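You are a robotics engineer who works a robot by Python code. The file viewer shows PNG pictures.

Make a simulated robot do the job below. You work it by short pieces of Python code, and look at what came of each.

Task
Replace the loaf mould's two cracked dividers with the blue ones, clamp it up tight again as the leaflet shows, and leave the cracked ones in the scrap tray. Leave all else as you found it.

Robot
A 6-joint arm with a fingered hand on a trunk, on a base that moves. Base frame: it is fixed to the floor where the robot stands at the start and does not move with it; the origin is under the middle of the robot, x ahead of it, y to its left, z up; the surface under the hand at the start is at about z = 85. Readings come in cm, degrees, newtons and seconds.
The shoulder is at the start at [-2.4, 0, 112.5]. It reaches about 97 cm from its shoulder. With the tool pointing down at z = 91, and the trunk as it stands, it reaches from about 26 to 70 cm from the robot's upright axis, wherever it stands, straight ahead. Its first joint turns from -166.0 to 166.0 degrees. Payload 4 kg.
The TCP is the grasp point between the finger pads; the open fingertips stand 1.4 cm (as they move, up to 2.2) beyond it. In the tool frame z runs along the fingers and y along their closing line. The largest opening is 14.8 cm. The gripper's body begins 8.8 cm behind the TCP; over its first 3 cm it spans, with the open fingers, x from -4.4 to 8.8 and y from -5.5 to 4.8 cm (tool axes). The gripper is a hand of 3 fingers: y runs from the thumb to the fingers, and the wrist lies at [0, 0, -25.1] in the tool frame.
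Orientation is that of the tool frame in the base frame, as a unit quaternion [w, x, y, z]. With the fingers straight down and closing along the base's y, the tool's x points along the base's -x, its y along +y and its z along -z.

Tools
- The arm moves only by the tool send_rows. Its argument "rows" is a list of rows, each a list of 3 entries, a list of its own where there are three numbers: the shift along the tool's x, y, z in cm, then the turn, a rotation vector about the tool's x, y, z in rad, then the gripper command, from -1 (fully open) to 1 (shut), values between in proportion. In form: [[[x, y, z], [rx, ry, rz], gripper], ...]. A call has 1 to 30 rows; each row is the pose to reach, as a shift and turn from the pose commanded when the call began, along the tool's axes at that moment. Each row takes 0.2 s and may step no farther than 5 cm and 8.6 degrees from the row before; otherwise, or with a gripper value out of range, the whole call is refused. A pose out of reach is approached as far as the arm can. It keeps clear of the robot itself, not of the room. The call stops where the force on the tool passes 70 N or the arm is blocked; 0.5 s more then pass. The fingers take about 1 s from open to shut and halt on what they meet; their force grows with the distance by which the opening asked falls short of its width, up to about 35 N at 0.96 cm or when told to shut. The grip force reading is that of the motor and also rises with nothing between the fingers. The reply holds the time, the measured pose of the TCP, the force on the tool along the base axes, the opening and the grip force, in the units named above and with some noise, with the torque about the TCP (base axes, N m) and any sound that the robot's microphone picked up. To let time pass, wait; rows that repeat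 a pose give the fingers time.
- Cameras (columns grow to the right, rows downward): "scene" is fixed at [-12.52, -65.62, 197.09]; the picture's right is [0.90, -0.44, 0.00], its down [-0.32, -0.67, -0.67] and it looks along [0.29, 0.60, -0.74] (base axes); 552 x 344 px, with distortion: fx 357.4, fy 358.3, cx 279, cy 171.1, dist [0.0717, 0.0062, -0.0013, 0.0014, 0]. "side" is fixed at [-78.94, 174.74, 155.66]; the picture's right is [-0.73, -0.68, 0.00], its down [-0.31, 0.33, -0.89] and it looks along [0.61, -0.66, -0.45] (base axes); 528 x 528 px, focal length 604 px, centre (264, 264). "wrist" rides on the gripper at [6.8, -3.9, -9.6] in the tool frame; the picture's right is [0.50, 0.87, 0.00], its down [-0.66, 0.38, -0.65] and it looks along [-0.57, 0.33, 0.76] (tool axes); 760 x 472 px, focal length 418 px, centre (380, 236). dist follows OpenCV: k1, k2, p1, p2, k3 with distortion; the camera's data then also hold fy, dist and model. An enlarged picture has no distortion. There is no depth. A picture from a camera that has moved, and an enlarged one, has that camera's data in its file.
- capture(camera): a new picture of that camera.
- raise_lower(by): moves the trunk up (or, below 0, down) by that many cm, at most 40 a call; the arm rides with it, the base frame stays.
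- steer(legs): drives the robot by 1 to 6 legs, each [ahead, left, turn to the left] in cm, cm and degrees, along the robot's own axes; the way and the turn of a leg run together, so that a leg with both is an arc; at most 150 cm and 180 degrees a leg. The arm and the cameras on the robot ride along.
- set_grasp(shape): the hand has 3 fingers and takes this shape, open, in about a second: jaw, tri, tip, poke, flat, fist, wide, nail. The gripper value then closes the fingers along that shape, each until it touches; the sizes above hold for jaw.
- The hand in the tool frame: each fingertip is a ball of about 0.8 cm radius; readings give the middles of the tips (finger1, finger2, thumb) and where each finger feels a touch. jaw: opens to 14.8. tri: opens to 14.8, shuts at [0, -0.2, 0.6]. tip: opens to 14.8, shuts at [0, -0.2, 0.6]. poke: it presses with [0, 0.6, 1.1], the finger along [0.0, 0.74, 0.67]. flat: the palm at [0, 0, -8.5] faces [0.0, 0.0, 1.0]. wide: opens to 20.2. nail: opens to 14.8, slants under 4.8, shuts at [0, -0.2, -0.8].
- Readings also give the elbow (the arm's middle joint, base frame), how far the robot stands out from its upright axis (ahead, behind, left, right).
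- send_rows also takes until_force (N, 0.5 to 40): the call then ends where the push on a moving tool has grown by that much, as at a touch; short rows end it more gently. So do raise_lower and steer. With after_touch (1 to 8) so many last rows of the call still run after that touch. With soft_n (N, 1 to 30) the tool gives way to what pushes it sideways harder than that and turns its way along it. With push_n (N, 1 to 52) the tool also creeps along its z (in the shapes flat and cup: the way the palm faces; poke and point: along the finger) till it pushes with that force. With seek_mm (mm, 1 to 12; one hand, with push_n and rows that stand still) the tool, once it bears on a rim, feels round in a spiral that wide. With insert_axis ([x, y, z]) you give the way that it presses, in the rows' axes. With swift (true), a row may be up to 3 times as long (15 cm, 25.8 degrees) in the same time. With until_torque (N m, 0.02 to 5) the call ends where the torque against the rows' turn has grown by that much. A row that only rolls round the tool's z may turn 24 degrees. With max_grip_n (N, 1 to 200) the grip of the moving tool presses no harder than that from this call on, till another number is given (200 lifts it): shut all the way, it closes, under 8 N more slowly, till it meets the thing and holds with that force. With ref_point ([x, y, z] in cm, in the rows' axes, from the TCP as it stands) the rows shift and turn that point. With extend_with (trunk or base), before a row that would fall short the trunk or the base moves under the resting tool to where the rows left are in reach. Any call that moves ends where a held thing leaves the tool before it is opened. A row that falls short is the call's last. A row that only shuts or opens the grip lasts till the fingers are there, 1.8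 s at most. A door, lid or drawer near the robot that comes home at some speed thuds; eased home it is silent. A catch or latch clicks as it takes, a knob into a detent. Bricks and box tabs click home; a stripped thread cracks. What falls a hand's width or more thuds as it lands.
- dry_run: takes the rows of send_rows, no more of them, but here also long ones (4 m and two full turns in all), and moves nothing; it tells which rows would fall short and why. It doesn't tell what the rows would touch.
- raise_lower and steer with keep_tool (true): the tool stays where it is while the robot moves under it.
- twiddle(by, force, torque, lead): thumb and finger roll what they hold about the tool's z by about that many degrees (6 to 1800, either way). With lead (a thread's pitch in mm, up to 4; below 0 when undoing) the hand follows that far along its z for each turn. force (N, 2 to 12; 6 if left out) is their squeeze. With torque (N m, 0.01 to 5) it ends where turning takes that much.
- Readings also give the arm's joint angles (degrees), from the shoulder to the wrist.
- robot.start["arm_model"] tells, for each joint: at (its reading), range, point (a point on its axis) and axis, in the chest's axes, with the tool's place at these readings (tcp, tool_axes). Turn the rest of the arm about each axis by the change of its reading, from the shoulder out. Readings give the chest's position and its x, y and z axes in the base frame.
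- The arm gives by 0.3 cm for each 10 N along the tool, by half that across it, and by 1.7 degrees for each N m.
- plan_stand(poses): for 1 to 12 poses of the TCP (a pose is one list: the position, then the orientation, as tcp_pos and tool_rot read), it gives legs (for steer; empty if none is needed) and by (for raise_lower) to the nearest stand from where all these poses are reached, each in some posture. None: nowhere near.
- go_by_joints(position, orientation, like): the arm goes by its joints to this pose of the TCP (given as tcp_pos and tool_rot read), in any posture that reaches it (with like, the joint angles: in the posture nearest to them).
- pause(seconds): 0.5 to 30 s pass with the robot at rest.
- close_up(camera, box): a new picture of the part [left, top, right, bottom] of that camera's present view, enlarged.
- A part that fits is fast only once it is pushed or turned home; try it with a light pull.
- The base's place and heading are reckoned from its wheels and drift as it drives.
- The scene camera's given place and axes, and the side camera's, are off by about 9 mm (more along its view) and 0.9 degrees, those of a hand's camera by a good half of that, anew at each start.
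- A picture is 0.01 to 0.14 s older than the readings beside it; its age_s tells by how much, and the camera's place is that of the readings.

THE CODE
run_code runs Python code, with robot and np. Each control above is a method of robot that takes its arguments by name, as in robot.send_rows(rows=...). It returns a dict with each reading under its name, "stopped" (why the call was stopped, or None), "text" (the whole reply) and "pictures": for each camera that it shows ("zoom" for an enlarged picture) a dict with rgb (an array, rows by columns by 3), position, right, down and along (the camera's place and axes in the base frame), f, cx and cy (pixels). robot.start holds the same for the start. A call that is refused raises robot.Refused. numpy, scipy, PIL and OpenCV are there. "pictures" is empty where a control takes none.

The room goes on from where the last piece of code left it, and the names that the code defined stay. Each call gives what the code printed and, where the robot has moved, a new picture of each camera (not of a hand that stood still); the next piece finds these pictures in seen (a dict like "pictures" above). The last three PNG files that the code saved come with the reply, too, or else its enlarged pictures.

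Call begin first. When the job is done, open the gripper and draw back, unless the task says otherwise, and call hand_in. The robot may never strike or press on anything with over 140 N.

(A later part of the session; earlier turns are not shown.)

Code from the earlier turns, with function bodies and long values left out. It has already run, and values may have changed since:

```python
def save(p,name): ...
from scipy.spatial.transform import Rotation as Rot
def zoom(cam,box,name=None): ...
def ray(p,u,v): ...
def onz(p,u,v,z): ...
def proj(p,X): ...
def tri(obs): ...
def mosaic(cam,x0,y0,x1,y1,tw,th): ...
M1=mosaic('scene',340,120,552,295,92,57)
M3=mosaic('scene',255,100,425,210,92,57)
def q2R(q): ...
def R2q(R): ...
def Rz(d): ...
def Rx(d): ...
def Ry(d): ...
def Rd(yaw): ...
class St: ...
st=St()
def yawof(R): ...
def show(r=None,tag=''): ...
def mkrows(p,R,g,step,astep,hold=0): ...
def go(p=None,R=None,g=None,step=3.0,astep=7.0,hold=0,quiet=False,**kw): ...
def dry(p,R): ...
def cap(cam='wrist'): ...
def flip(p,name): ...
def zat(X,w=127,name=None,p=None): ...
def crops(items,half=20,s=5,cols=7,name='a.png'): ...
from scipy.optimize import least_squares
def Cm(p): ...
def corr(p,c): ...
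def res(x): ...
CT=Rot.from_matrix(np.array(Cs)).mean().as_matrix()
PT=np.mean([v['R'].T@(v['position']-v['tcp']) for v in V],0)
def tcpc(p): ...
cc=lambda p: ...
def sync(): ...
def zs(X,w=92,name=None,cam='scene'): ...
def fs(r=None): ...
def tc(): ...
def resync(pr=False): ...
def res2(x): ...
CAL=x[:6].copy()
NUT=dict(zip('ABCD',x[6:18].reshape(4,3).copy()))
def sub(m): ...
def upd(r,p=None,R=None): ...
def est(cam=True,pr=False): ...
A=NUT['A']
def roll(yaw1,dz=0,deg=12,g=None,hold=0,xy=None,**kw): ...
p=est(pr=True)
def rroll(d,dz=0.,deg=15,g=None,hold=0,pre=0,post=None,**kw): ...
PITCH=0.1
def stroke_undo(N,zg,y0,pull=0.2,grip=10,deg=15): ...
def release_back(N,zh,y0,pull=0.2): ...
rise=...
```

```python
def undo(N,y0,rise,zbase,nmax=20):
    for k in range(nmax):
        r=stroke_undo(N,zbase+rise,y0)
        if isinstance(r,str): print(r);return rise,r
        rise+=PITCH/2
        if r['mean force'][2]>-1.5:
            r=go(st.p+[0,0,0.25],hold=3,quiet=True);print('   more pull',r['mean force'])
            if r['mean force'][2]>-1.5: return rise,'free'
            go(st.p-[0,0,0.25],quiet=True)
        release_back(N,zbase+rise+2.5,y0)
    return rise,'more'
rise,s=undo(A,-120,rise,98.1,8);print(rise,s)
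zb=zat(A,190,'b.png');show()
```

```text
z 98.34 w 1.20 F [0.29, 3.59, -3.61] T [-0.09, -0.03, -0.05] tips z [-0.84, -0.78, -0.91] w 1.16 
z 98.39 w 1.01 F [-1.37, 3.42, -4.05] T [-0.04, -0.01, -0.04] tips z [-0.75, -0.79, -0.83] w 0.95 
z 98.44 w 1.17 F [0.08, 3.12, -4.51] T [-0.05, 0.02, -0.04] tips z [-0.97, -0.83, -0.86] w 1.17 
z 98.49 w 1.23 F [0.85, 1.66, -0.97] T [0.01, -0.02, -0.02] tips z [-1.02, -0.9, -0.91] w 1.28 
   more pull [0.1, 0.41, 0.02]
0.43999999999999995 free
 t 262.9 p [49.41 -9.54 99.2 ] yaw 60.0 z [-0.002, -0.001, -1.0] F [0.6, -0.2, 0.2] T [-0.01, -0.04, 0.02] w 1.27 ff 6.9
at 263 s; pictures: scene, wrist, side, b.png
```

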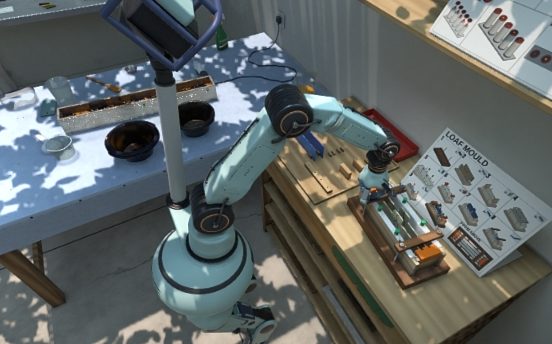

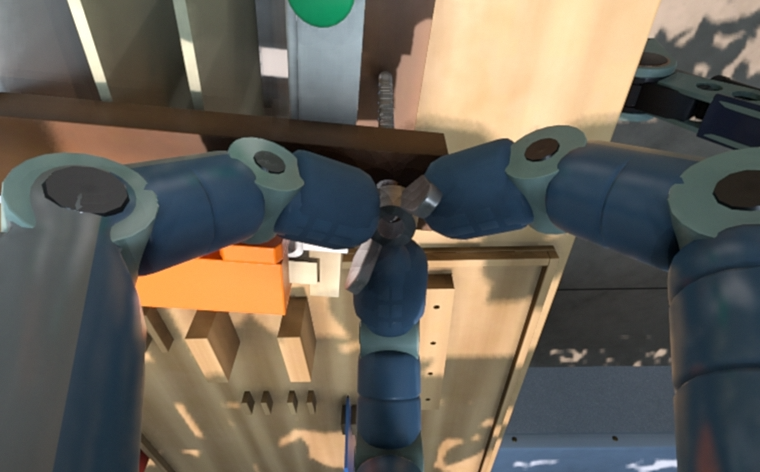

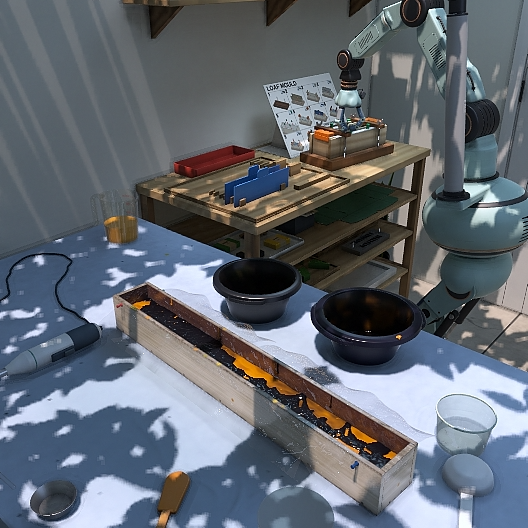

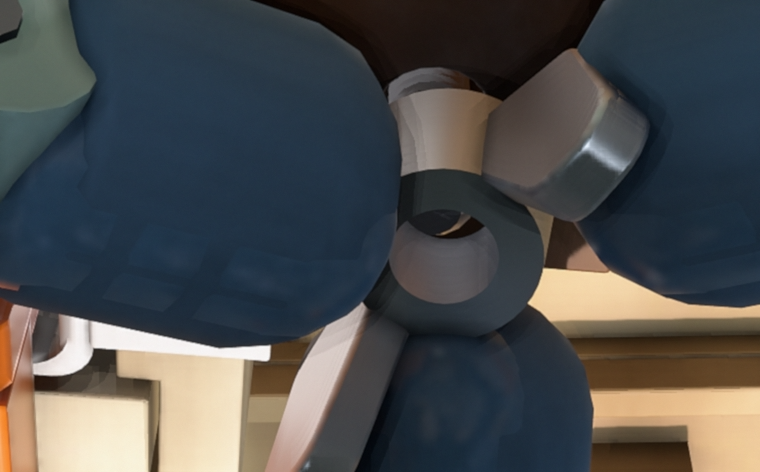

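```python
r=go(st.p+[0,0,1.0],step=0.3,hold=2,quiet=True);fs()
r=go(st.p+[0,0,4],step=0.8,hold=2,quiet=True);fs();p=est()
def zhand(name,w=190): 
    return zoom('wrist',[390-w//2,225-int(w*.31),390+w//2,225+int(w*.31)],name)
zhand('a.png');zat([A[0],A[1],98.5],190,'b.png',p)
for n,uv in [('tab corner far',(1240,887)),('tab edge',(640,1290)),('front',(395,1300)),('front2',(5,775))]: print(n,onz(M1,*uv,85))
for n,uv,z_ in [('strip',(297,380),87.3),('strip2',(463,541),87.3),('blk1',(511,385),89.8),('blk1b',(579,437),89.8),('blk2',(590,352),89.8),('blk2b',(660,402),89.8),('small1',(436,314),87),('small4',(533,298),87),('rim near',(360,620),86.2),('rim far',(860,400),86.2),('rim near+y',(28,177),86.2)]: print(n,onz(M3,*uv,z_))
```

```text
w 1.31 ff 7.2 tips [[1.64, 0.78, -0.87], [-1.02, 0.54, -0.9], [0.09, -1.18, -0.91]] touch [[1.63, 0.24, -0.79], [-0.71, 0.09, -0.59], [0.21, -0.74, -0.69]] F [0.46, -0.17, 0.04] T [0.0, 0.02, -0.04] 
   w 1.07 ff 7.4 tips [[1.59, 0.81, -0.74], [-0.96, 0.49, -0.85], [-0.06, -1.06, -0.96]] touch [[1.67, 0.21, -0.42], [-0.77, -0.05, -0.5], [0.2, -0.62, -0.27]] F [0.26, -0.2, -0.23] T [0.01, -0.01, -0.02] 
tab corner far [ 93.33 -52.76  85.  ]
tab edge [ 47.84 -54.63  85.  ]
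front [ 36.7  -49.74  85.  ]
front2 [ 35.19 -16.67  85.  ]
strip [42.36 22.84 87.3 ]
strip2 [45.19  5.31 87.3 ]
blk1 [54.06 14.01 89.8 ]
blk1b [55.58  7.97 89.8 ]
blk2 [60.69 14.29 89.8 ]
blk2b [62.32  8.24 89.8 ]
small1 [54.72 24.46 87.  ]
small4 [61.94 22.79 87.  ]
rim near [36.38  3.32 86.2 ]
rim far [77.59  4.73 86.2 ]
rim near+y [34.51 51.9  86.2 ]
at 266 s; pictures: scene, wrist, side, a.png, b.png
```

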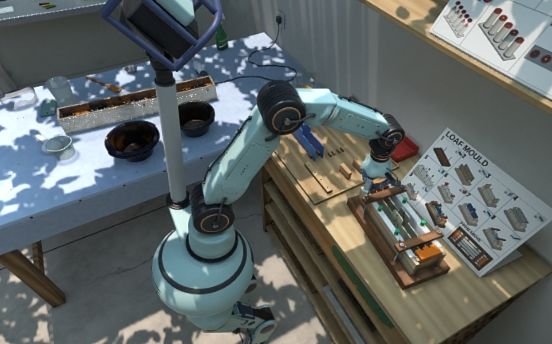

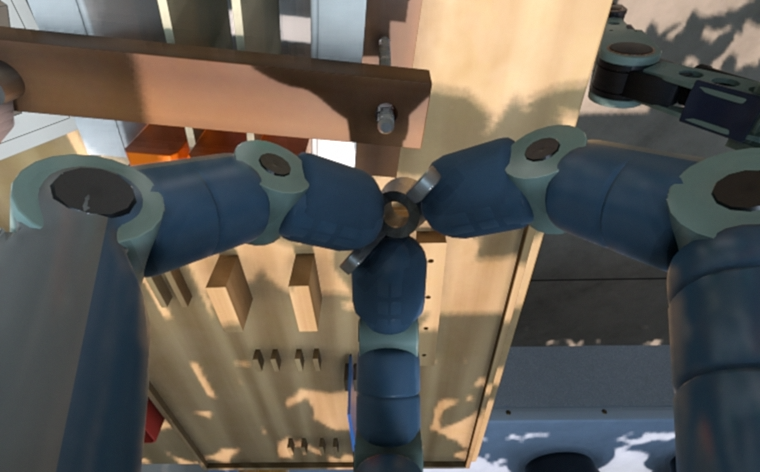

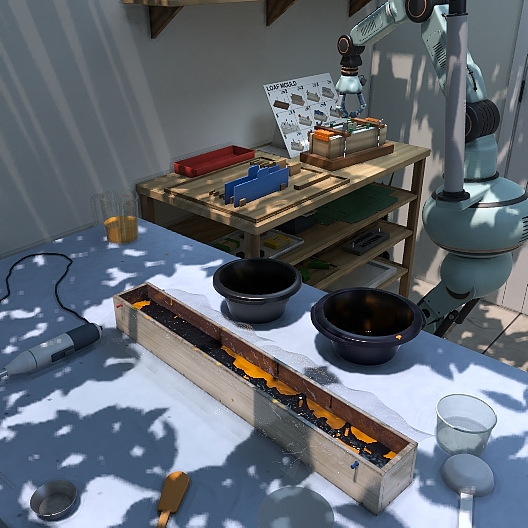

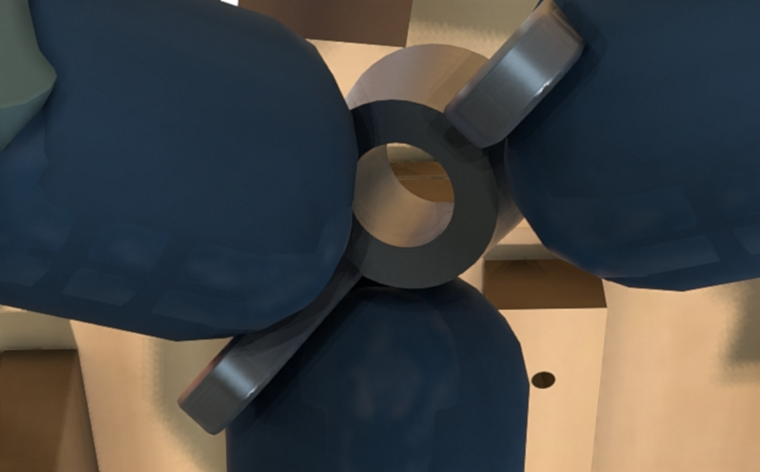

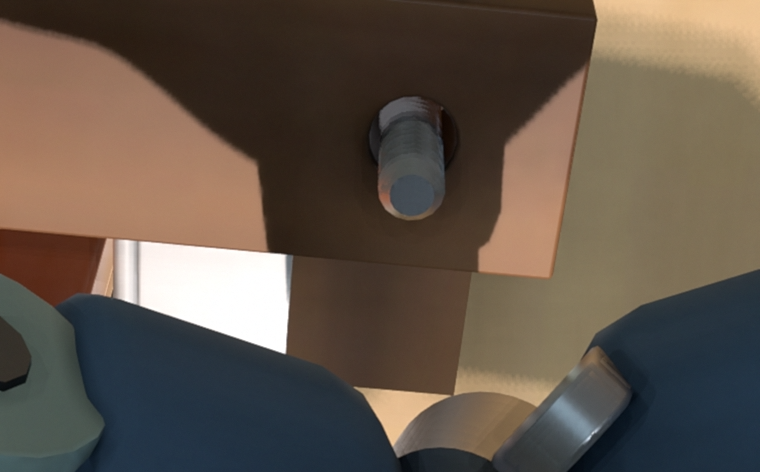

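```python
r=roll(-90,deg=8);fs()
r=go([41.3,29,104],Rd(-90),step=2.5,hold=2);fs();p=est()
Wb1=p
r=go([41.3,29,93],Rd(-90),step=1.5,hold=2,until_force=5);fs();p=est();Wb2=p
zhand('a.png');zs([42,30,88],130,'b.png','side');
```

```text
w 1.09 ff 9.2 tips [[1.64, 0.78, -0.94], [-0.96, 0.49, -0.85], [-0.06, -1.06, -0.96]] touch [[1.48, 0.23, -0.37], [-0.78, -0.1, -0.51], [0.29, -0.56, -0.32]] F [-0.5, 0.7, 0.5] T [0.03, 0.01, 0.01] 
 t 273.6 p [ 41.39  29.21 104.06] yaw -89.8 z [0.003, 0.0, -1.0] F [-1.2, 0.6, -0.2] T [0.01, -0.01, -0.02] w 1.09 ff 8.8  
   w 1.09 ff 8.8 tips [[1.64, 0.78, -0.94], [-0.96, 0.49, -0.85], [-0.06, -1.06, -0.96]] touch [[1.46, 0.18, -0.51], [-0.72, -0.1, -0.53], [0.27, -0.62, -0.28]] F [0.33, 0.56, -0.19] T [0.01, -0.01, -0.02] 
 t 278.6 p [41.33 28.97 92.92] yaw -89.8 z [0.003, 0.0, -1.0] F [0.7, 0.3, 0.1] T [-0.02, -0.05, 0.01] w 1.08 ff 8.7  
   w 1.08 ff 8.7 tips [[1.64, 0.78, -0.94], [-0.96, 0.49, -0.85], [-0.06, -1.06, -0.96]] touch [[1.48, 0.28, -0.39], [-0.83, -0.18, -0.51], [0.28, -0.6, -0.4]] F [-0.19, 0.27, -0.19] T [-0.02, -0.05, 0.01]
at 279 s; pictures: scene, wrist, side, a.png, b.png
```

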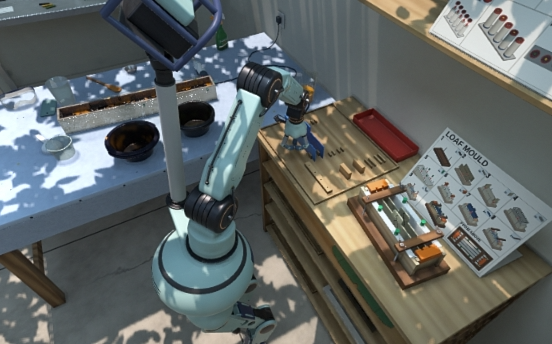

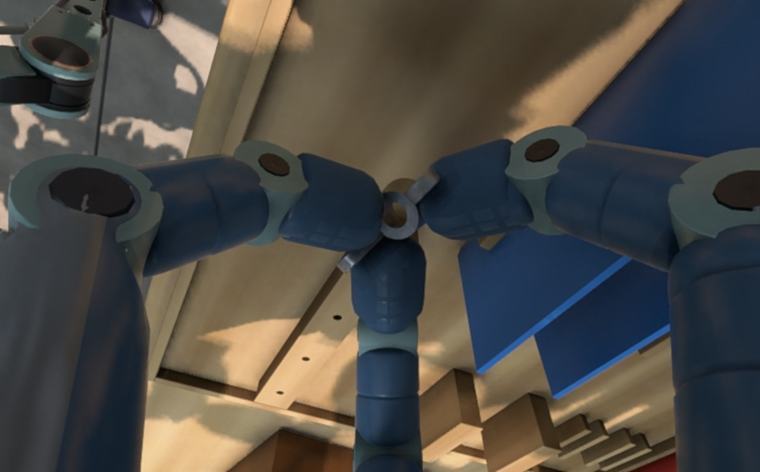

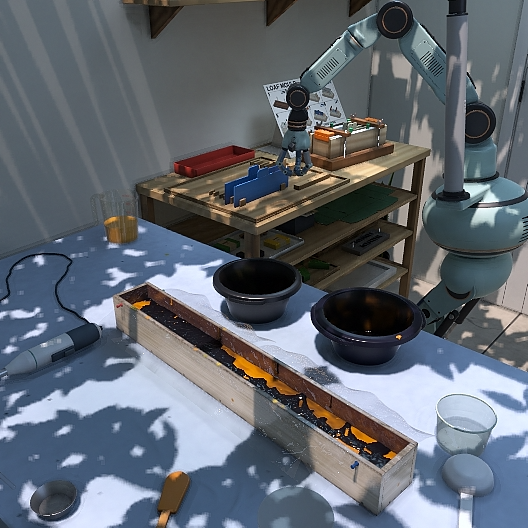

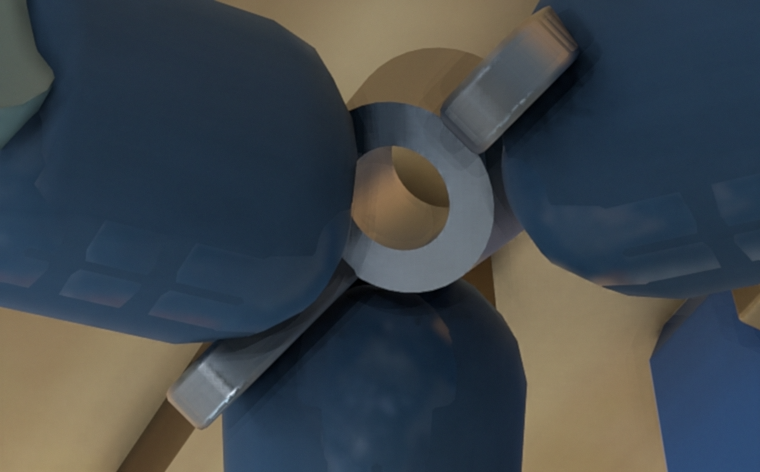

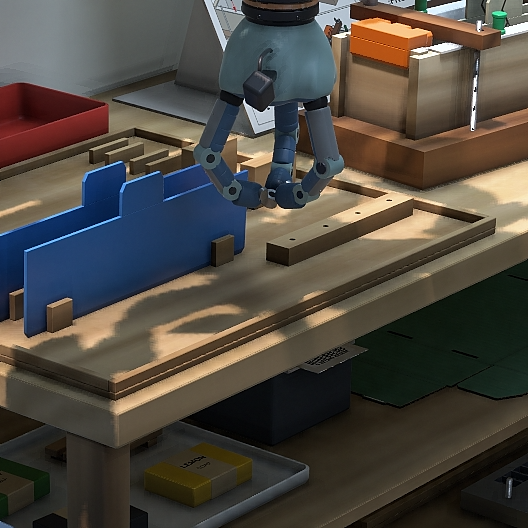

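```python
def toolcam(z):
    "calibrated camera of a wrist picture, expressed in the tool frame"
    q=dict(z);q['position']=PT.copy();q['right'],q['down'],q['along']=CT.T;return corr(q,CAL)
def fitnut(cam,outer,hole,bot=(),hbot=(),c0=(0,0,-0.85),up=np.array([0,0,-1.]),pr=True,zprior=None):
    def ax(x):
        a=up+np.array([x[3],x[4],0]);return a/np.linalg.norm(a)
    def f(x):
        a=ax(x);e=[]
        for pts,r,h in [(outer,0.62,0),(hole,0.32,0),(bot,0.62,-0.82),(hbot,0.32,-0.82)]:
            c=x[:3]+a*h
            for u,v in pts:
                o,d=ray(cam,u,v);X=o+d*((c-o)@a)/(d@a);e.append(np.linalg.norm(X-c)-r)
        if zprior is not None: e.append((x[2]-zprior)*0.1)
        return np.array(e)
    s=least_squares(f,np.r_[c0,0,0.]);a=ax(s.x)
    if pr: print('top centre',s.x[:3],'axis',a,'tilt %.1f'%np.degrees(np.arccos(a@up)),'bottom',s.x[:3]-0.82*a,'rms %.3f'%np.sqrt(np.mean(s.fun**2)))
    return s.x[:3],a
zh=zhand(None);tcam=toolcam(zh)
c,a=fitnut(tcam,[(385,102),(440,113),(480,157),(494,215),(470,272),(420,293),(360,277)],[(392,146),(430,160),(450,205),(440,235),(410,250),(370,238),(354,195),(362,160)],[(437,47),(385,62),(352,103),(480,57)],[(392,160),(410,192),(447,207)],zprior=-0.85)
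W=cc(Wb2)
print('blue1 near-end top',onz(W,480,373,92.5),'strip hole',onz(W,337,318,87.2),'rim',onz(W,222,100,86.2),onz(W,160,372,86.2))
save(Wb1,'a.png')
```

```text
top centre [ 0.79 -0.3  -1.1 ] axis [ 0.04 -0.41 -0.91] tilt 24.6 bottom [ 0.76  0.04 -0.35] rms 0.030
blue1 near-end top [48.7  23.77 92.5 ] strip hole [44.81 17.76 87.2 ] rim [35.62 26.17 86.2 ] [37.57  5.31 86.2 ]
at 279 s; pictures: a.png
```

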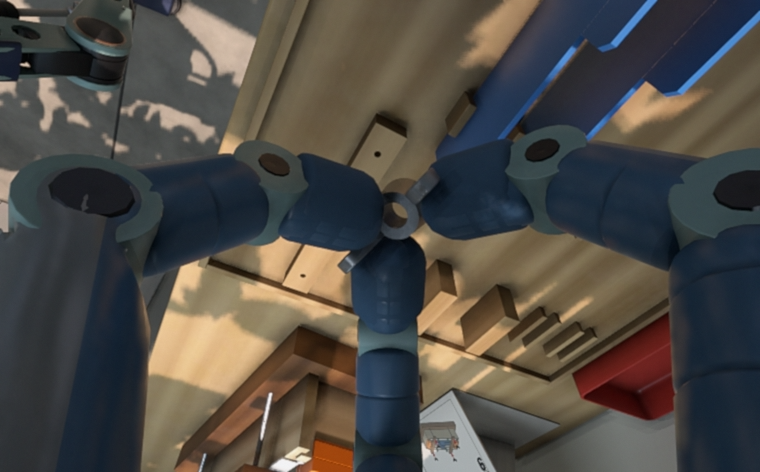

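```python
r=go([41.3,29.5,87.5],Rd(-90),step=1.0,hold=1,until_force=5);est()
r=go([41.3,29.5,84.8],Rd(-90),step=0.12,until_force=2.5);fs();print(tc())
zhand('a.png')
```

```text
t 281.2 p [41.21 29.56 87.66] yaw -89.8 z [0.003, 0.0, -1.0] F [-0.5, -0.2, 0.1] T [-0.02, -0.01, -0.02] w 1.08 ff 9.0  
 t 285.0 p [41.21 29.5  86.12] yaw -89.8 z [0.003, 0.0, -1.0] F [-0.8, 0.0, -0.3] T [0.0, 0.01, -0.01] w 1.12 ff 10.4 STOP: stopped in row 16: the force on the tool changed by as much as was asked; the commanded pose now lies on the row's line, as far along as the tool got
   w 1.12 ff 10.4 tips [[1.64, 0.78, -0.94], [-0.96, 0.49, -0.85], [-0.06, -1.06, -0.96]] touch [[1.52, 0.15, -0.4], [-0.82, -0.1, -0.42], [0.3, -0.58, -0.38]] F [-0.8, 0.0, -0.3] T [0.0, 0.01, -0.01] stopped in row 16: the force on the tool changed by as much as was asked; the commanded pose now lies on the row's line, as far along as the tool got
[41.29 29.4  86.08]
at 285 s; pictures: scene, wrist, side, a.png
```

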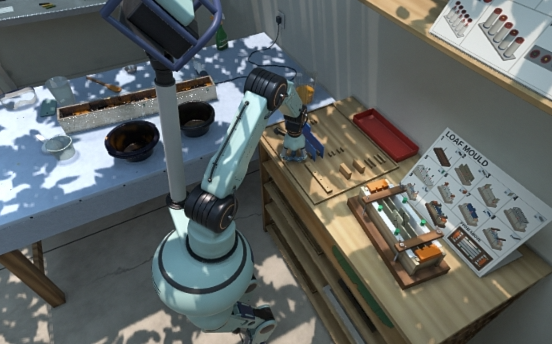

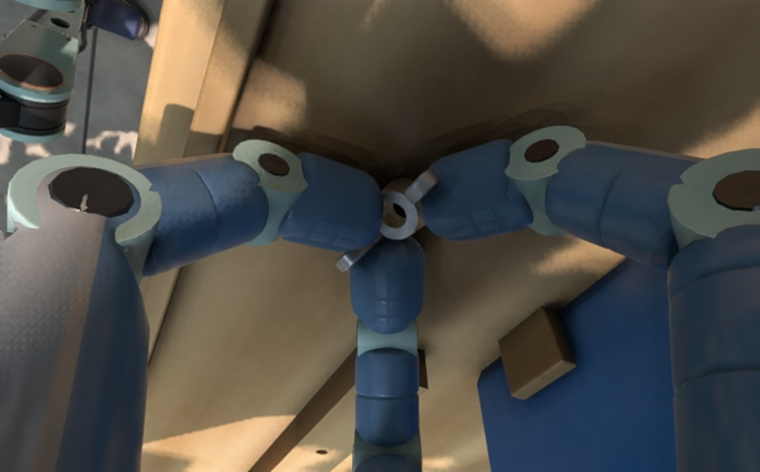

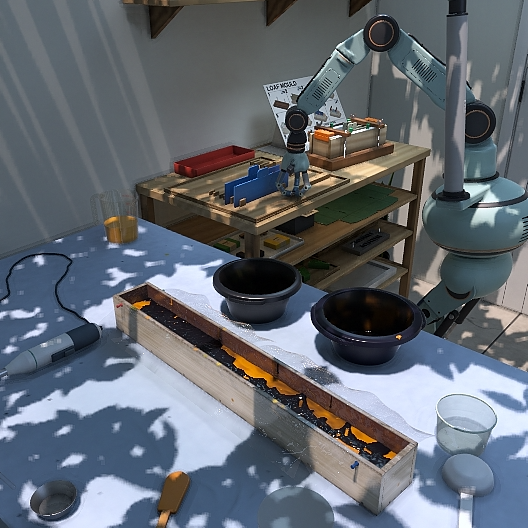

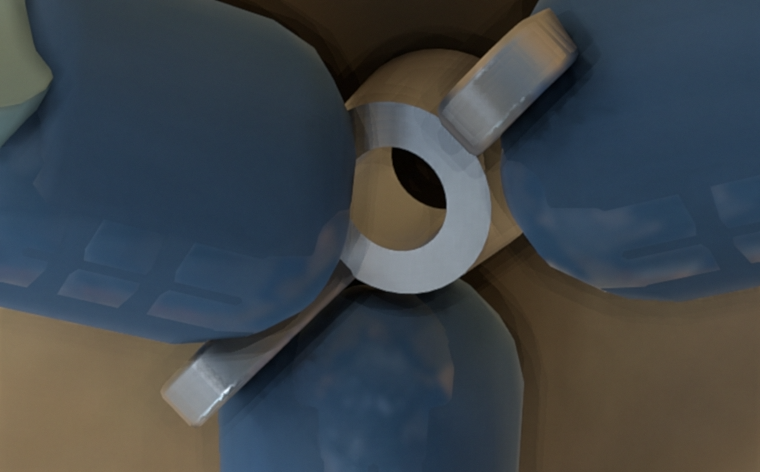

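```python
est()
def settle_down(fz=1.5,dz=0.1,nmax=10,pr=True):
    for i in range(nmax):
        r=go(st.p-[0,0,dz],hold=3,quiet=True)
        F=r.get('mean force',r['contact_force'])
        if pr: print('  z cmd %.2f meas %.2f'%(st.p[2],r['tcp_pos'][2]),F,r['grip_width'])
        if F[2]>fz or r['stopped']: return r
    return None
r=settle_down();fs()
zhand('a.png')
if r is not None:
    r=go(g=1,hold=3,quiet=True,max_grip_n=2);fs();zhand('b.png')
    rows=[[[0,0,0],[0,0,0],float(g)] for g in [0.84,0.8,0.76,0.72,0.68,0.64,0.6,0.6,0.6]]
    r=robot.send_rows(rows=rows);st.g=0.6;upd(r,st.p,st.R);fs()
    zhand('c.png')
```

```text
z cmd 86.00 meas 86.09 [0.11, -0.09, 3.98] 1.14
   w 1.14 ff 9.7 tips [[1.46, 0.84, -0.94], [-0.96, 0.49, -0.85], [-0.06, -1.06, -0.96]] touch [[1.47, 0.19, -0.35], [-0.77, -0.08, -0.41], [0.33, -0.68, -0.38]] F [0.11, -0.09, 3.98] T [0.04, 0.01, 0.0] 
   w 1.26 ff 2.1 tips [[1.67, 0.79, -0.89], [-0.96, 0.58, -0.88], [-0.06, -1.06, -0.96]] touch [[1.57, 0.22, -0.5], [-0.94, 0.05, -0.65], [0.07, -0.58, -0.42]] F [-0.06, -0.08, 3.91] T [0.0, 0.01, -0.02] 
   w 2.99 ff 0.0 tips [[2.03, 1.03, -0.8], [-1.99, 1.15, -0.75], [0.0, -2.41, -0.81]] touch [None, None, [0.01, -4.52, -0.62]] F [0.38, -0.12, 1.29] T [0.0, 0.17, -0.01]
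at 290 s; pictures: scene, wrist, side, a.png, b.png, c.png
```

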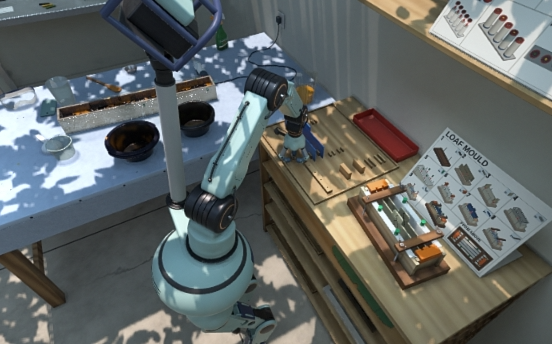

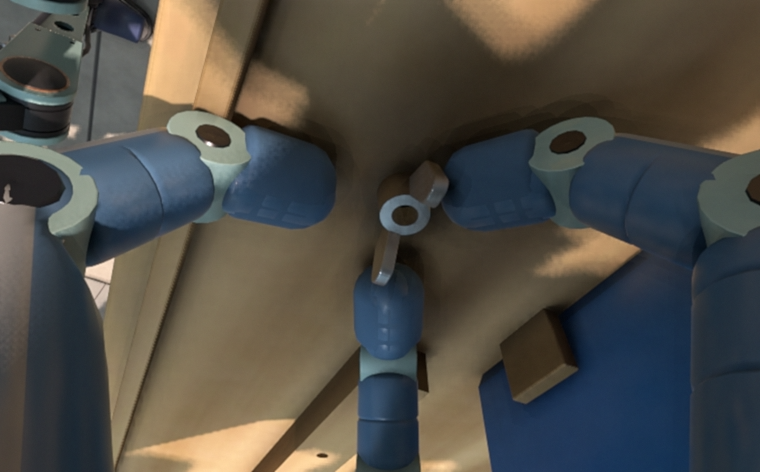

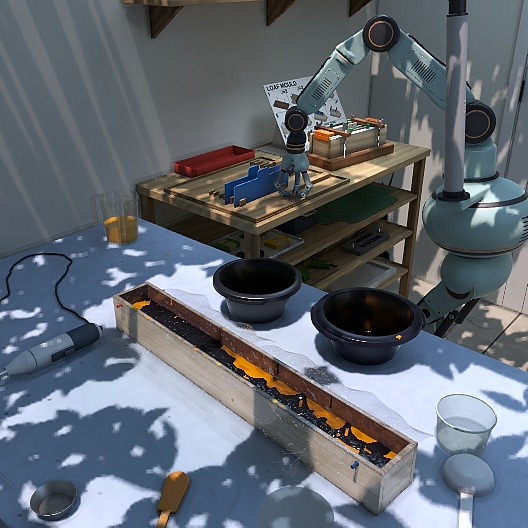

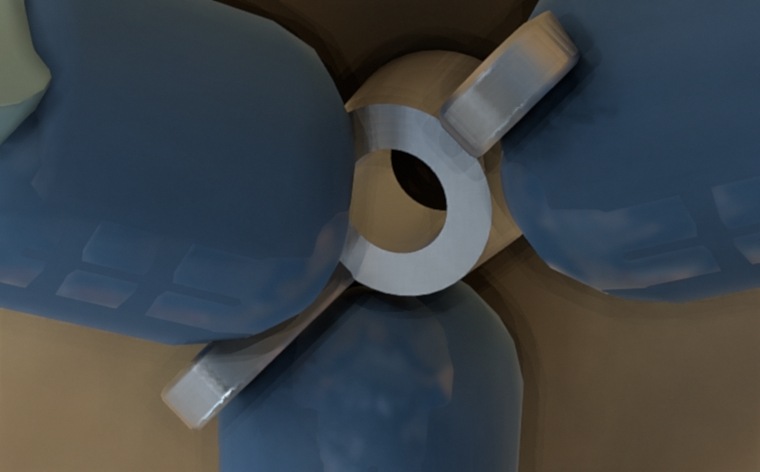

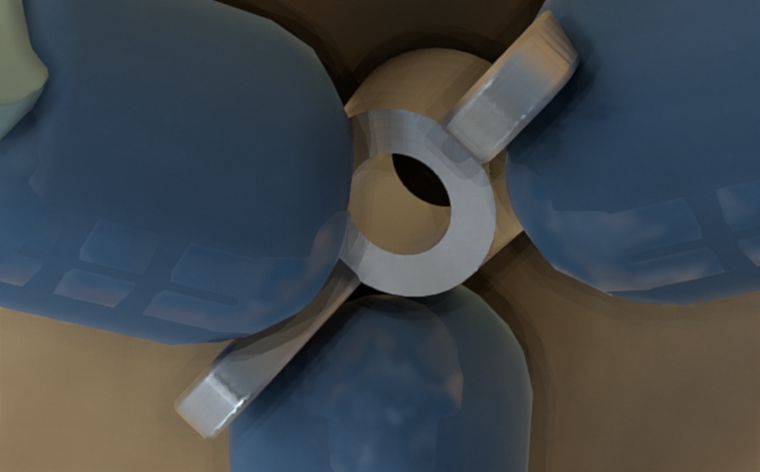

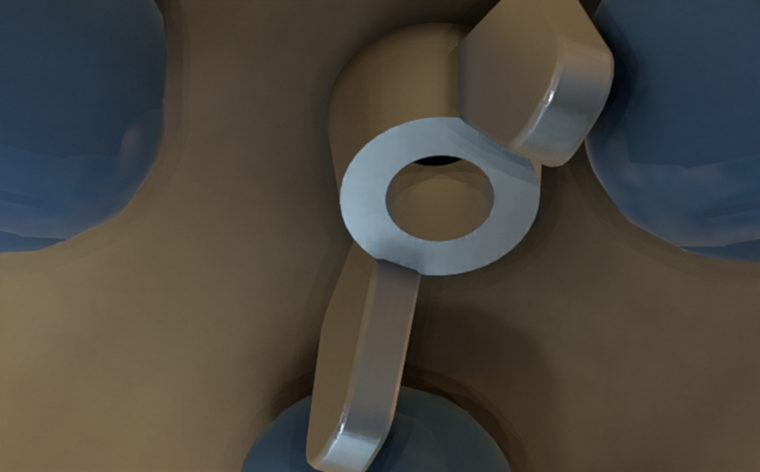

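```python
zc=zhand(None)
c,a=fitnut(cc(zc),[(340,197),(360,148),(440,117),(540,190),(515,245),(430,275),(360,245)],[(386,198),(440,156),(494,198),(440,241)],[(328,115),(350,55),(435,22)],c0=(41.5,29.7,86.8),up=np.array([0,0,1.]),zprior=86.82)
print(onz(cc(zc),440,197,86.84), 'wings',onz(cc(zc),572,95,87.8),onz(cc(zc),352,440,87.8))
r=go(st.p+[0,0,2.6],step=0.6,hold=2,quiet=True);p=est();fs()
z=zat(c,190,'a.png',p);print(proj(cc(z),c));zlast=z
```

```text
top centre [39.41 32.87 91.58] axis [-0.2   0.12  0.97] tilt 13.6 bottom [39.58 32.77 90.79] rms 0.201
[41.15 30.28 86.84] wings [40.94 31.76 87.8 ] [41.25 29.08 87.8 ]
   w 2.98 ff 0.1 tips [[2.03, 1.03, -0.8], [-1.99, 1.15, -0.75], [-0.02, -2.27, -0.76]] touch None F [-0.16, 0.36, -0.1] T [0.02, 0.06, 0.02] 
[445.61 134.15]
at 291 s; pictures: scene, wrist, side, a.png
```

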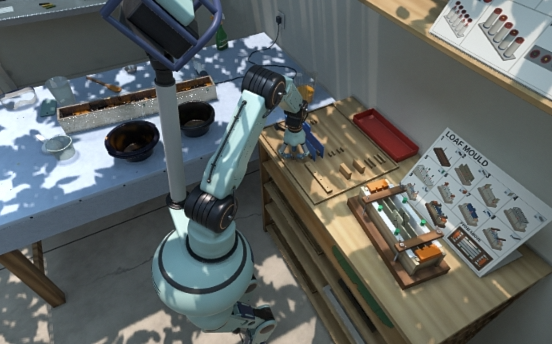

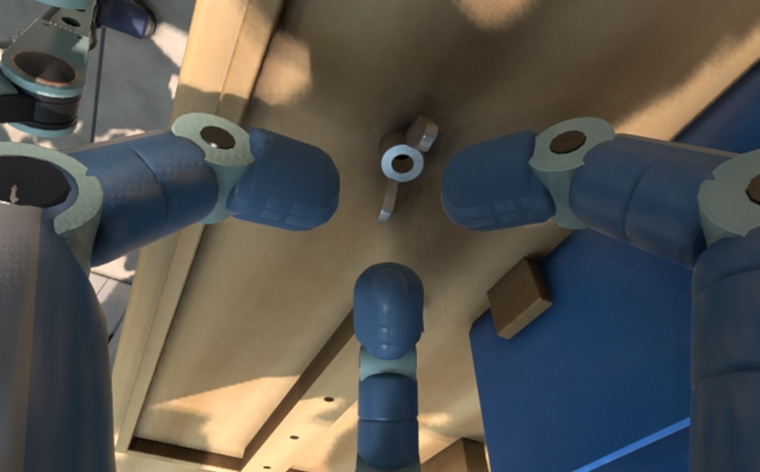

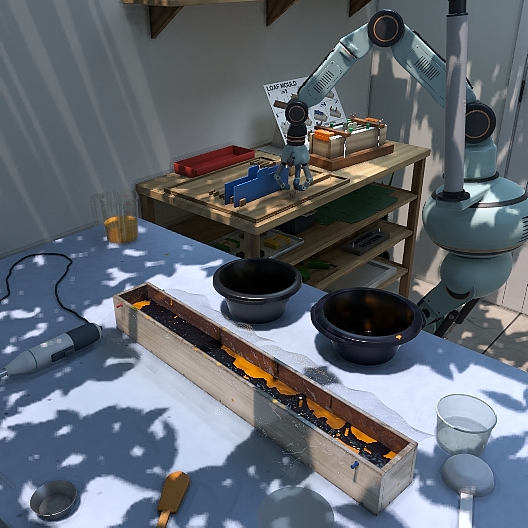

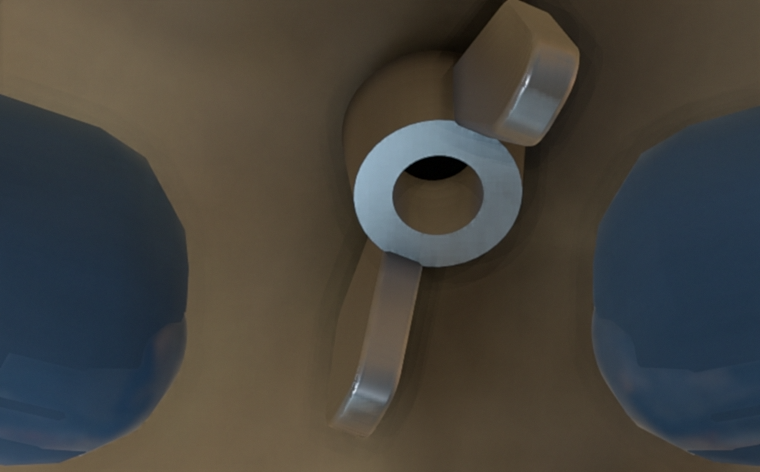

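```python
W=cc(zlast)
c=onz(W,438,194,86.84);print(c,'dia',np.linalg.norm(onz(W,354,194,86.84)-onz(W,522,194,86.84)),'hole',np.linalg.norm(onz(W,392,194,86.84)-onz(W,484,194,86.84)))
w1=onz(W,545,82,87.8);w2=onz(W,364,400,87.8);d=w1-w2;ang=np.degrees(np.arctan2(d[1],d[0]));print(w1,w2,ang)
print(tri([(W,438,194),(cc(zc),440,197)]))
PA=c.copy();yawA=ang-180
go([c[0],c[1],88.6],Rd(yawA),g=0.66,hold=2,quiet=True);st.yaw=yawA;est()
r=go([c[0],c[1],86.3],step=0.6,hold=2,quiet=True);fs();est()
r=settle_down(fz=1.0,dz=0.08,nmax=5);fs();zhand('a.png')
r=go(g=1,hold=10,quiet=True,max_grip_n=3);fs();zhand('b.png')
r=go(st.p+[0,0,1],step=0.3,hold=5,quiet=True);fs();zh=zhand('c.png')
```

```text
[41.18 30.34 86.84] dia 1.1840007886938437 hole 0.6483813714211315
[40.99 31.79 87.8 ] [41.28 29.13 87.8 ] 96.14160395820268
(array([41.09, 30.41, 87.02]), [0.03, 0.03])
   w 2.56 ff 0.0 tips [[1.85, 0.99, -0.86], [-1.78, 0.99, -0.84], [0.05, -2.09, -0.83]] touch None F [-0.22, -0.17, 0.01] T [-0.02, 0.0, 0.02] 
  z cmd 86.21 meas 86.07 [-0.11, 0.05, 0.19] 2.56
  z cmd 86.13 meas 86.13 [0.11, -0.02, 0.28] 2.56
  z cmd 86.05 meas 85.83 [0.2, -0.25, 0.09] 2.56
  z cmd 85.97 meas 85.83 [-0.1, -0.02, 0.12] 2.56
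  z cmd 85.89 meas 85.88 [-0.06, 0.04, 1.14] 2.52
   w 2.52 ff 0.1 tips [[1.85, 0.99, -0.86], [-1.78, 0.99, -0.84], [0.05, -2.0, -0.78]] touch [None, None, [-0.03, -4.52, -0.58]] F [-0.06, 0.04, 1.14] T [0.01, 0.05, 0.0] 
   w 0.92 ff 2.8 tips [[0.91, 0.49, -0.84], [-1.11, 0.8, -0.81], [-0.06, -1.42, -0.75]] touch [[0.46, 0.0, -0.58], [-0.84, 0.22, -0.64], [-0.14, -0.85, -0.48]] F [0.11, -0.03, 0.34] T [0.0, 0.02, 0.01] 
   w 0.92 ff 2.9 tips [[0.91, 0.49, -0.84], [-1.09, 0.77, -0.75], [-0.06, -1.42, -0.75]] touch [[0.62, -0.1, -0.49], [-0.8, 0.11, -0.5], [-0.23, -0.78, -0.49]] F [-0.11, 0.04, 0.03] T [-0.01, 0.02, 0.0]
at 303 s; pictures: scene, wrist, side, a.png, b.png, c.png
```

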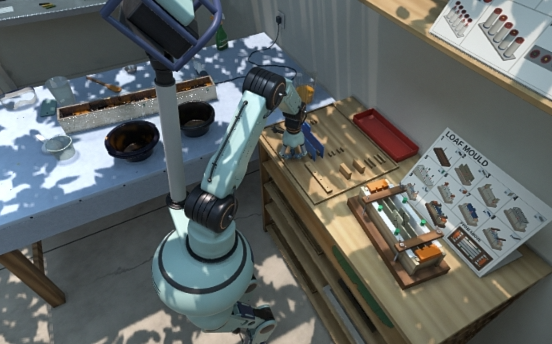

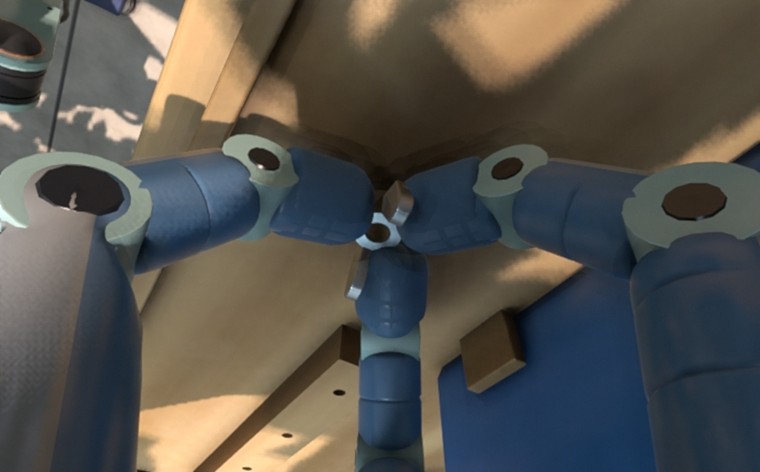

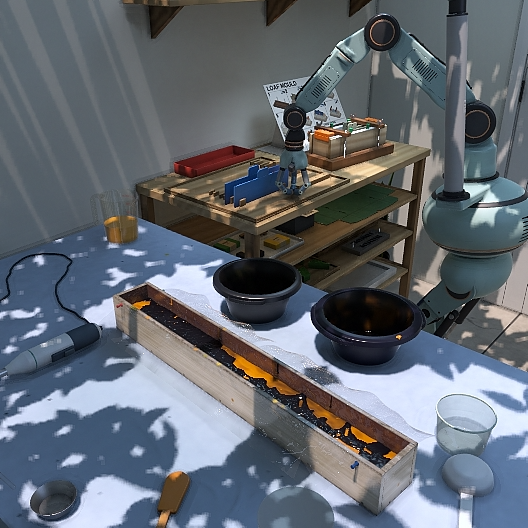

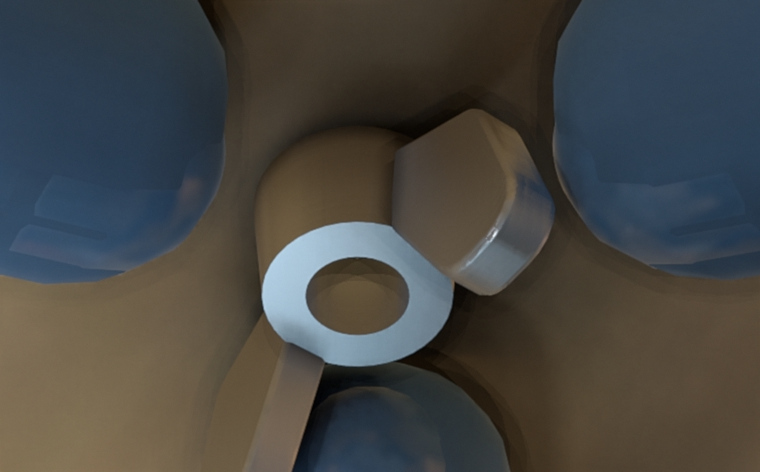

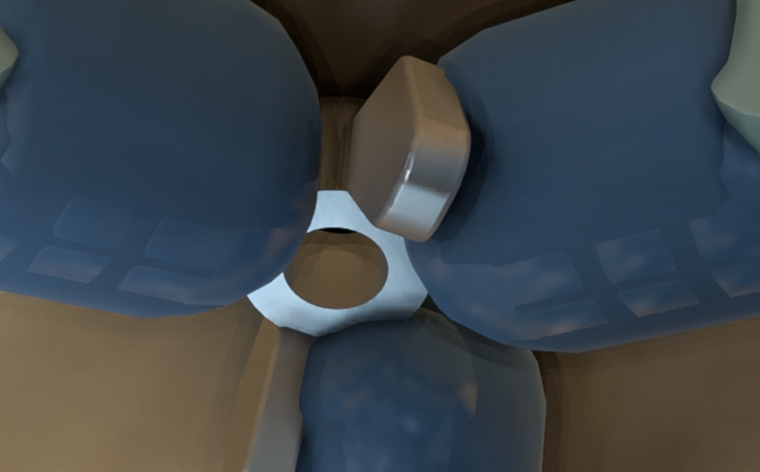

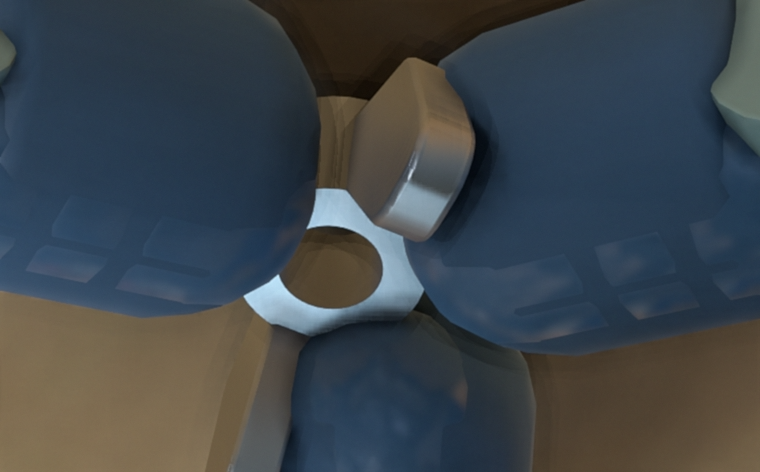

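```python
def fitnut(cam,outer,hole,bot=(),hbot=(),zprior=-0.85,up=np.array([0,0,-1.]),pr=True,wz=0.1,RO=0.61,RH=0.33):
    def ax(x):
        a=up+np.array([x[3],x[4],0]);return a/np.linalg.norm(a)
    def f(x):
        a=ax(x);e=[]
        for pts,r,h in [(outer,RO,0),(hole,RH,0),(bot,RO,-0.82),(hbot,RH,-0.82)]:
            c=x[:3]+a*h
            for u,v in pts:
                o,d=ray(cam,u,v);X=o+d*((c-o)@a)/(d@a);e.append(np.linalg.norm(X-c)-r)
        e.append((x[2]-zprior)*wz)
        return np.array(e)
    c0=onz(cam,*np.mean(hole,0),zprior)
    s=least_squares(lambda y:f(y+np.r_[c0,0,0]),np.zeros(5)+1e-3,x_scale=0.1);x=s.x+np.r_[c0,0,0];a=ax(x)
    if pr: print('top centre',x[:3],'axis',a,'tilt %.1f'%np.degrees(np.arccos(a@up)),'bottom',x[:3]-0.82*a,'rms %.3f'%np.sqrt(np.mean(s.fun**2)))
    return x[:3],a
tcam=toolcam(zh)
fitnut(tcam,[(320,188),(348,190),(244,298),(305,335),(424,292),(415,312),(405,240)],[(279,272),(330,226),(383,268),(332,308)],[(335,96),(360,99),(318,97)])
print('free nut, before grip');fitnut(tcam,[(262,296),(357,222),(454,297),(358,366),(285,247),(425,345)],[(306,296),(357,257),(409,296),(358,335)],[(345,125),(290,142),(256,205)])
print('tool axis at -0.82 ->',proj(tcam,[0,0,-0.82]))
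r=robot.pause(seconds=10);upd(r,st.p,st.R);fs();zh=zhand('a.png')
r=go([42.1,30.3,st.p[2]],step=0.4,hold=1,quiet=True);est()
r=go([42.1,30.3,86.1],step=0.3,hold=1,quiet=True)
r=settle_down(fz=1.0,dz=0.08,nmax=8);fs();zhand('b.png')
def open_slow(g1=0.62):
    gs=list(np.arange(0.84,g1,-0.04))+[g1]*3
    r=robot.send_rows(rows=[[[0,0,0],[0,0,0],float(g)] for g in gs]);st.g=g1;upd(r,st.p,st.R);return r
open_slow();fs()
r=go(st.p+[0,0,2.6],step=0.6,hold=2,quiet=True);p=est();zlast=zat([42.1,30.3,86.7],190,'c.png',p)
```

```text
top centre [ 0.3  -0.51 -1.34] axis [-0.17 -0.17 -0.97] tilt 13.7 bottom [ 0.43 -0.37 -0.54] rms 0.023
free nut, before grip
top centre [ 0.16 -0.19 -1.28] axis [-0.04  0.09 -0.99] tilt 5.8 bottom [ 0.2  -0.27 -0.47] rms 0.024
tool axis at -0.82 -> [371.41 275.49]
   w 0.92 ff 2.8 tips [[0.91, 0.49, -0.84], [-1.09, 0.77, -0.75], [-0.06, -1.42, -0.75]] touch [[0.63, -0.08, -0.48], [-0.85, 0.1, -0.39], [-0.2, -0.79, -0.46]] F [-0.01, 0.03, -0.15] T [0.0, 0.0, -0.01] 
  z cmd 86.02 meas 86.00 [-0.2, -0.17, -0.2] 0.92
  z cmd 85.94 meas 85.81 [0.0, 0.02, -0.31] 0.92
  z cmd 85.86 meas 85.81 [0.06, -0.01, -0.24] 0.92
  z cmd 85.78 meas 85.76 [-0.05, 0.25, 1.23] 0.95
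   w 0.95 ff 3.7 tips [[0.98, 0.58, -0.9], [-1.09, 0.77, -0.75], [-0.06, -1.42, -0.75]] touch [[0.58, -0.14, -0.58], [-0.86, 0.19, -0.46], [-0.17, -0.81, -0.43]] F [-0.05, 0.25, 1.23] T [-0.01, 0.03, -0.01] 
   w 2.72 ff 0.0 tips [[1.97, 1.03, -0.81], [-1.96, 1.07, -0.84], [0.0, -2.27, -0.78]] touch None F [-0.08, 0.12, 0.46] T [0.02, 0.05, 0.0]
at 323 s; pictures: scene, wrist, side, a.png, b.png, c.png
```

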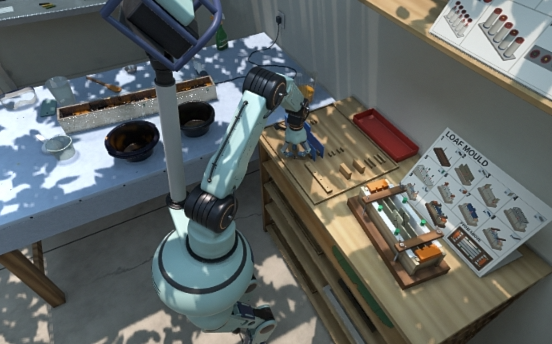

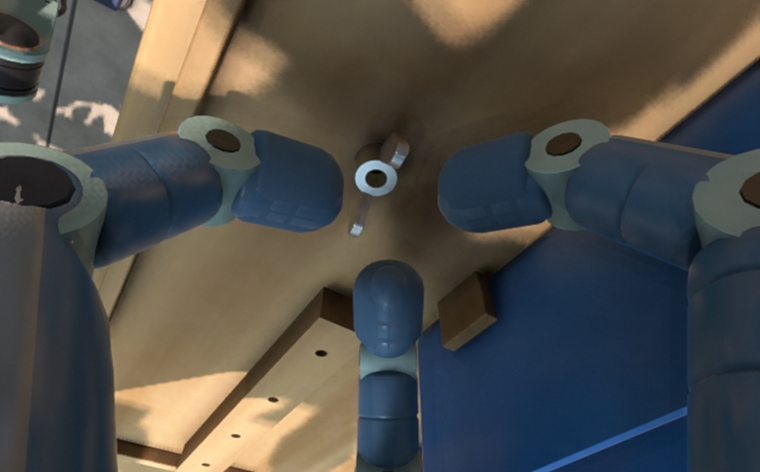

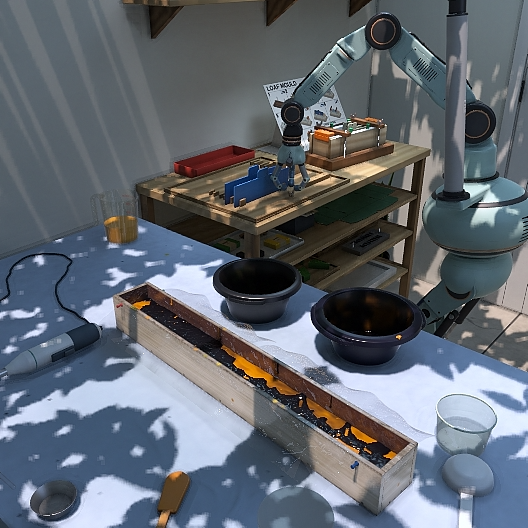

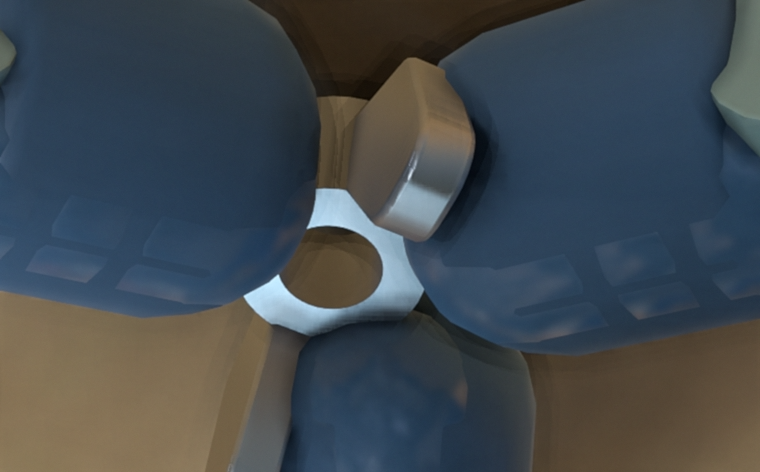

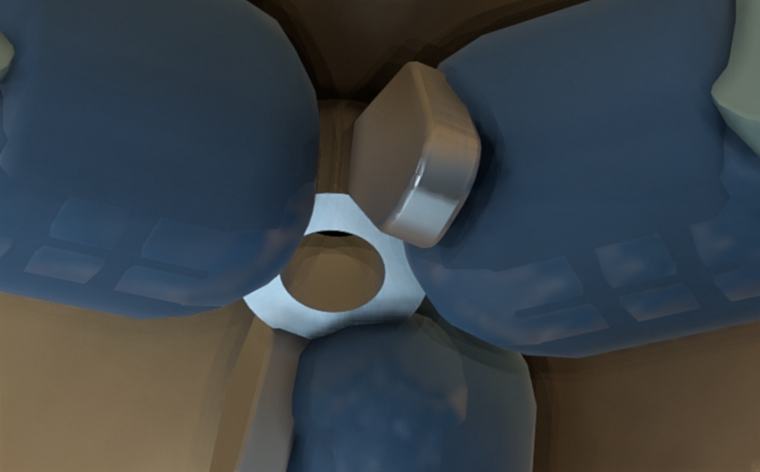

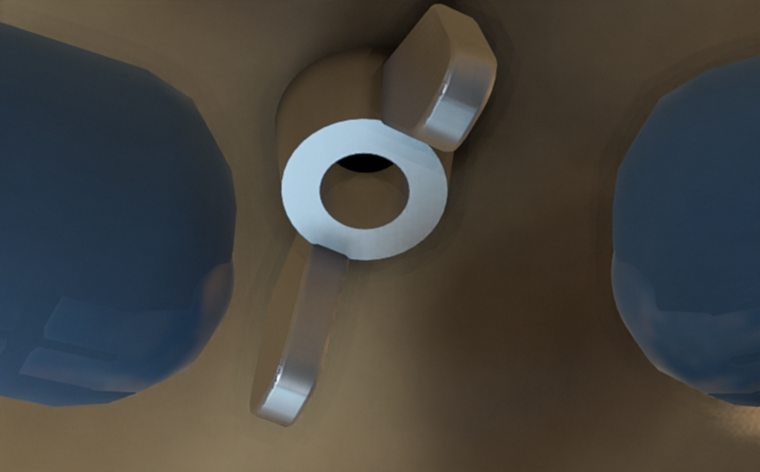

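```python
W=cc(zlast);PARK={'A':onz(W,364,190,86.63)};print(PARK)
go([42,30,104],Rd(-95.5),step=2.5,quiet=True);st.yaw=-95.5
B=NUT['B']
go([B[0],B[1],104],Rd(-95.5),g=0.6,step=3.5,hold=2,quiet=True);est()
def hover2(N,z=100.8,yaws=(-5.5,-185.5,-95.5)):
    out=[]
    go([N[0],N[1],z],Rd(st.yaw),step=1.5,quiet=True)
    for y,nm in zip(yaws,'abc'):
        roll(y,deg=8,hold=2,xy=N[:2]);p=est();zz=zat(N,190,nm+'.png',p);zz['cmd']=(st.p.copy(),st.R.copy());out.append(zz);print(y,proj(cc(zz),N))
    return out
HB=hover2(B);show()
```

```text
{'A': array([41.8 , 30.08, 86.63])}
-5.5 [412.61 192.59]
-185.5 [414.03 194.67]
-95.5 [412.57 191.71]
 t 340.1 p [ 63.1  -10.72 100.77] yaw -95.3 z [-0.004, 0.002, -1.0] F [-0.7, 1.1, 0.1] T [0.01, 0.02, 0.0] w 2.94 ff 0.0
at 340 s; pictures: scene, wrist, side, a.png, b.png, c.png
```

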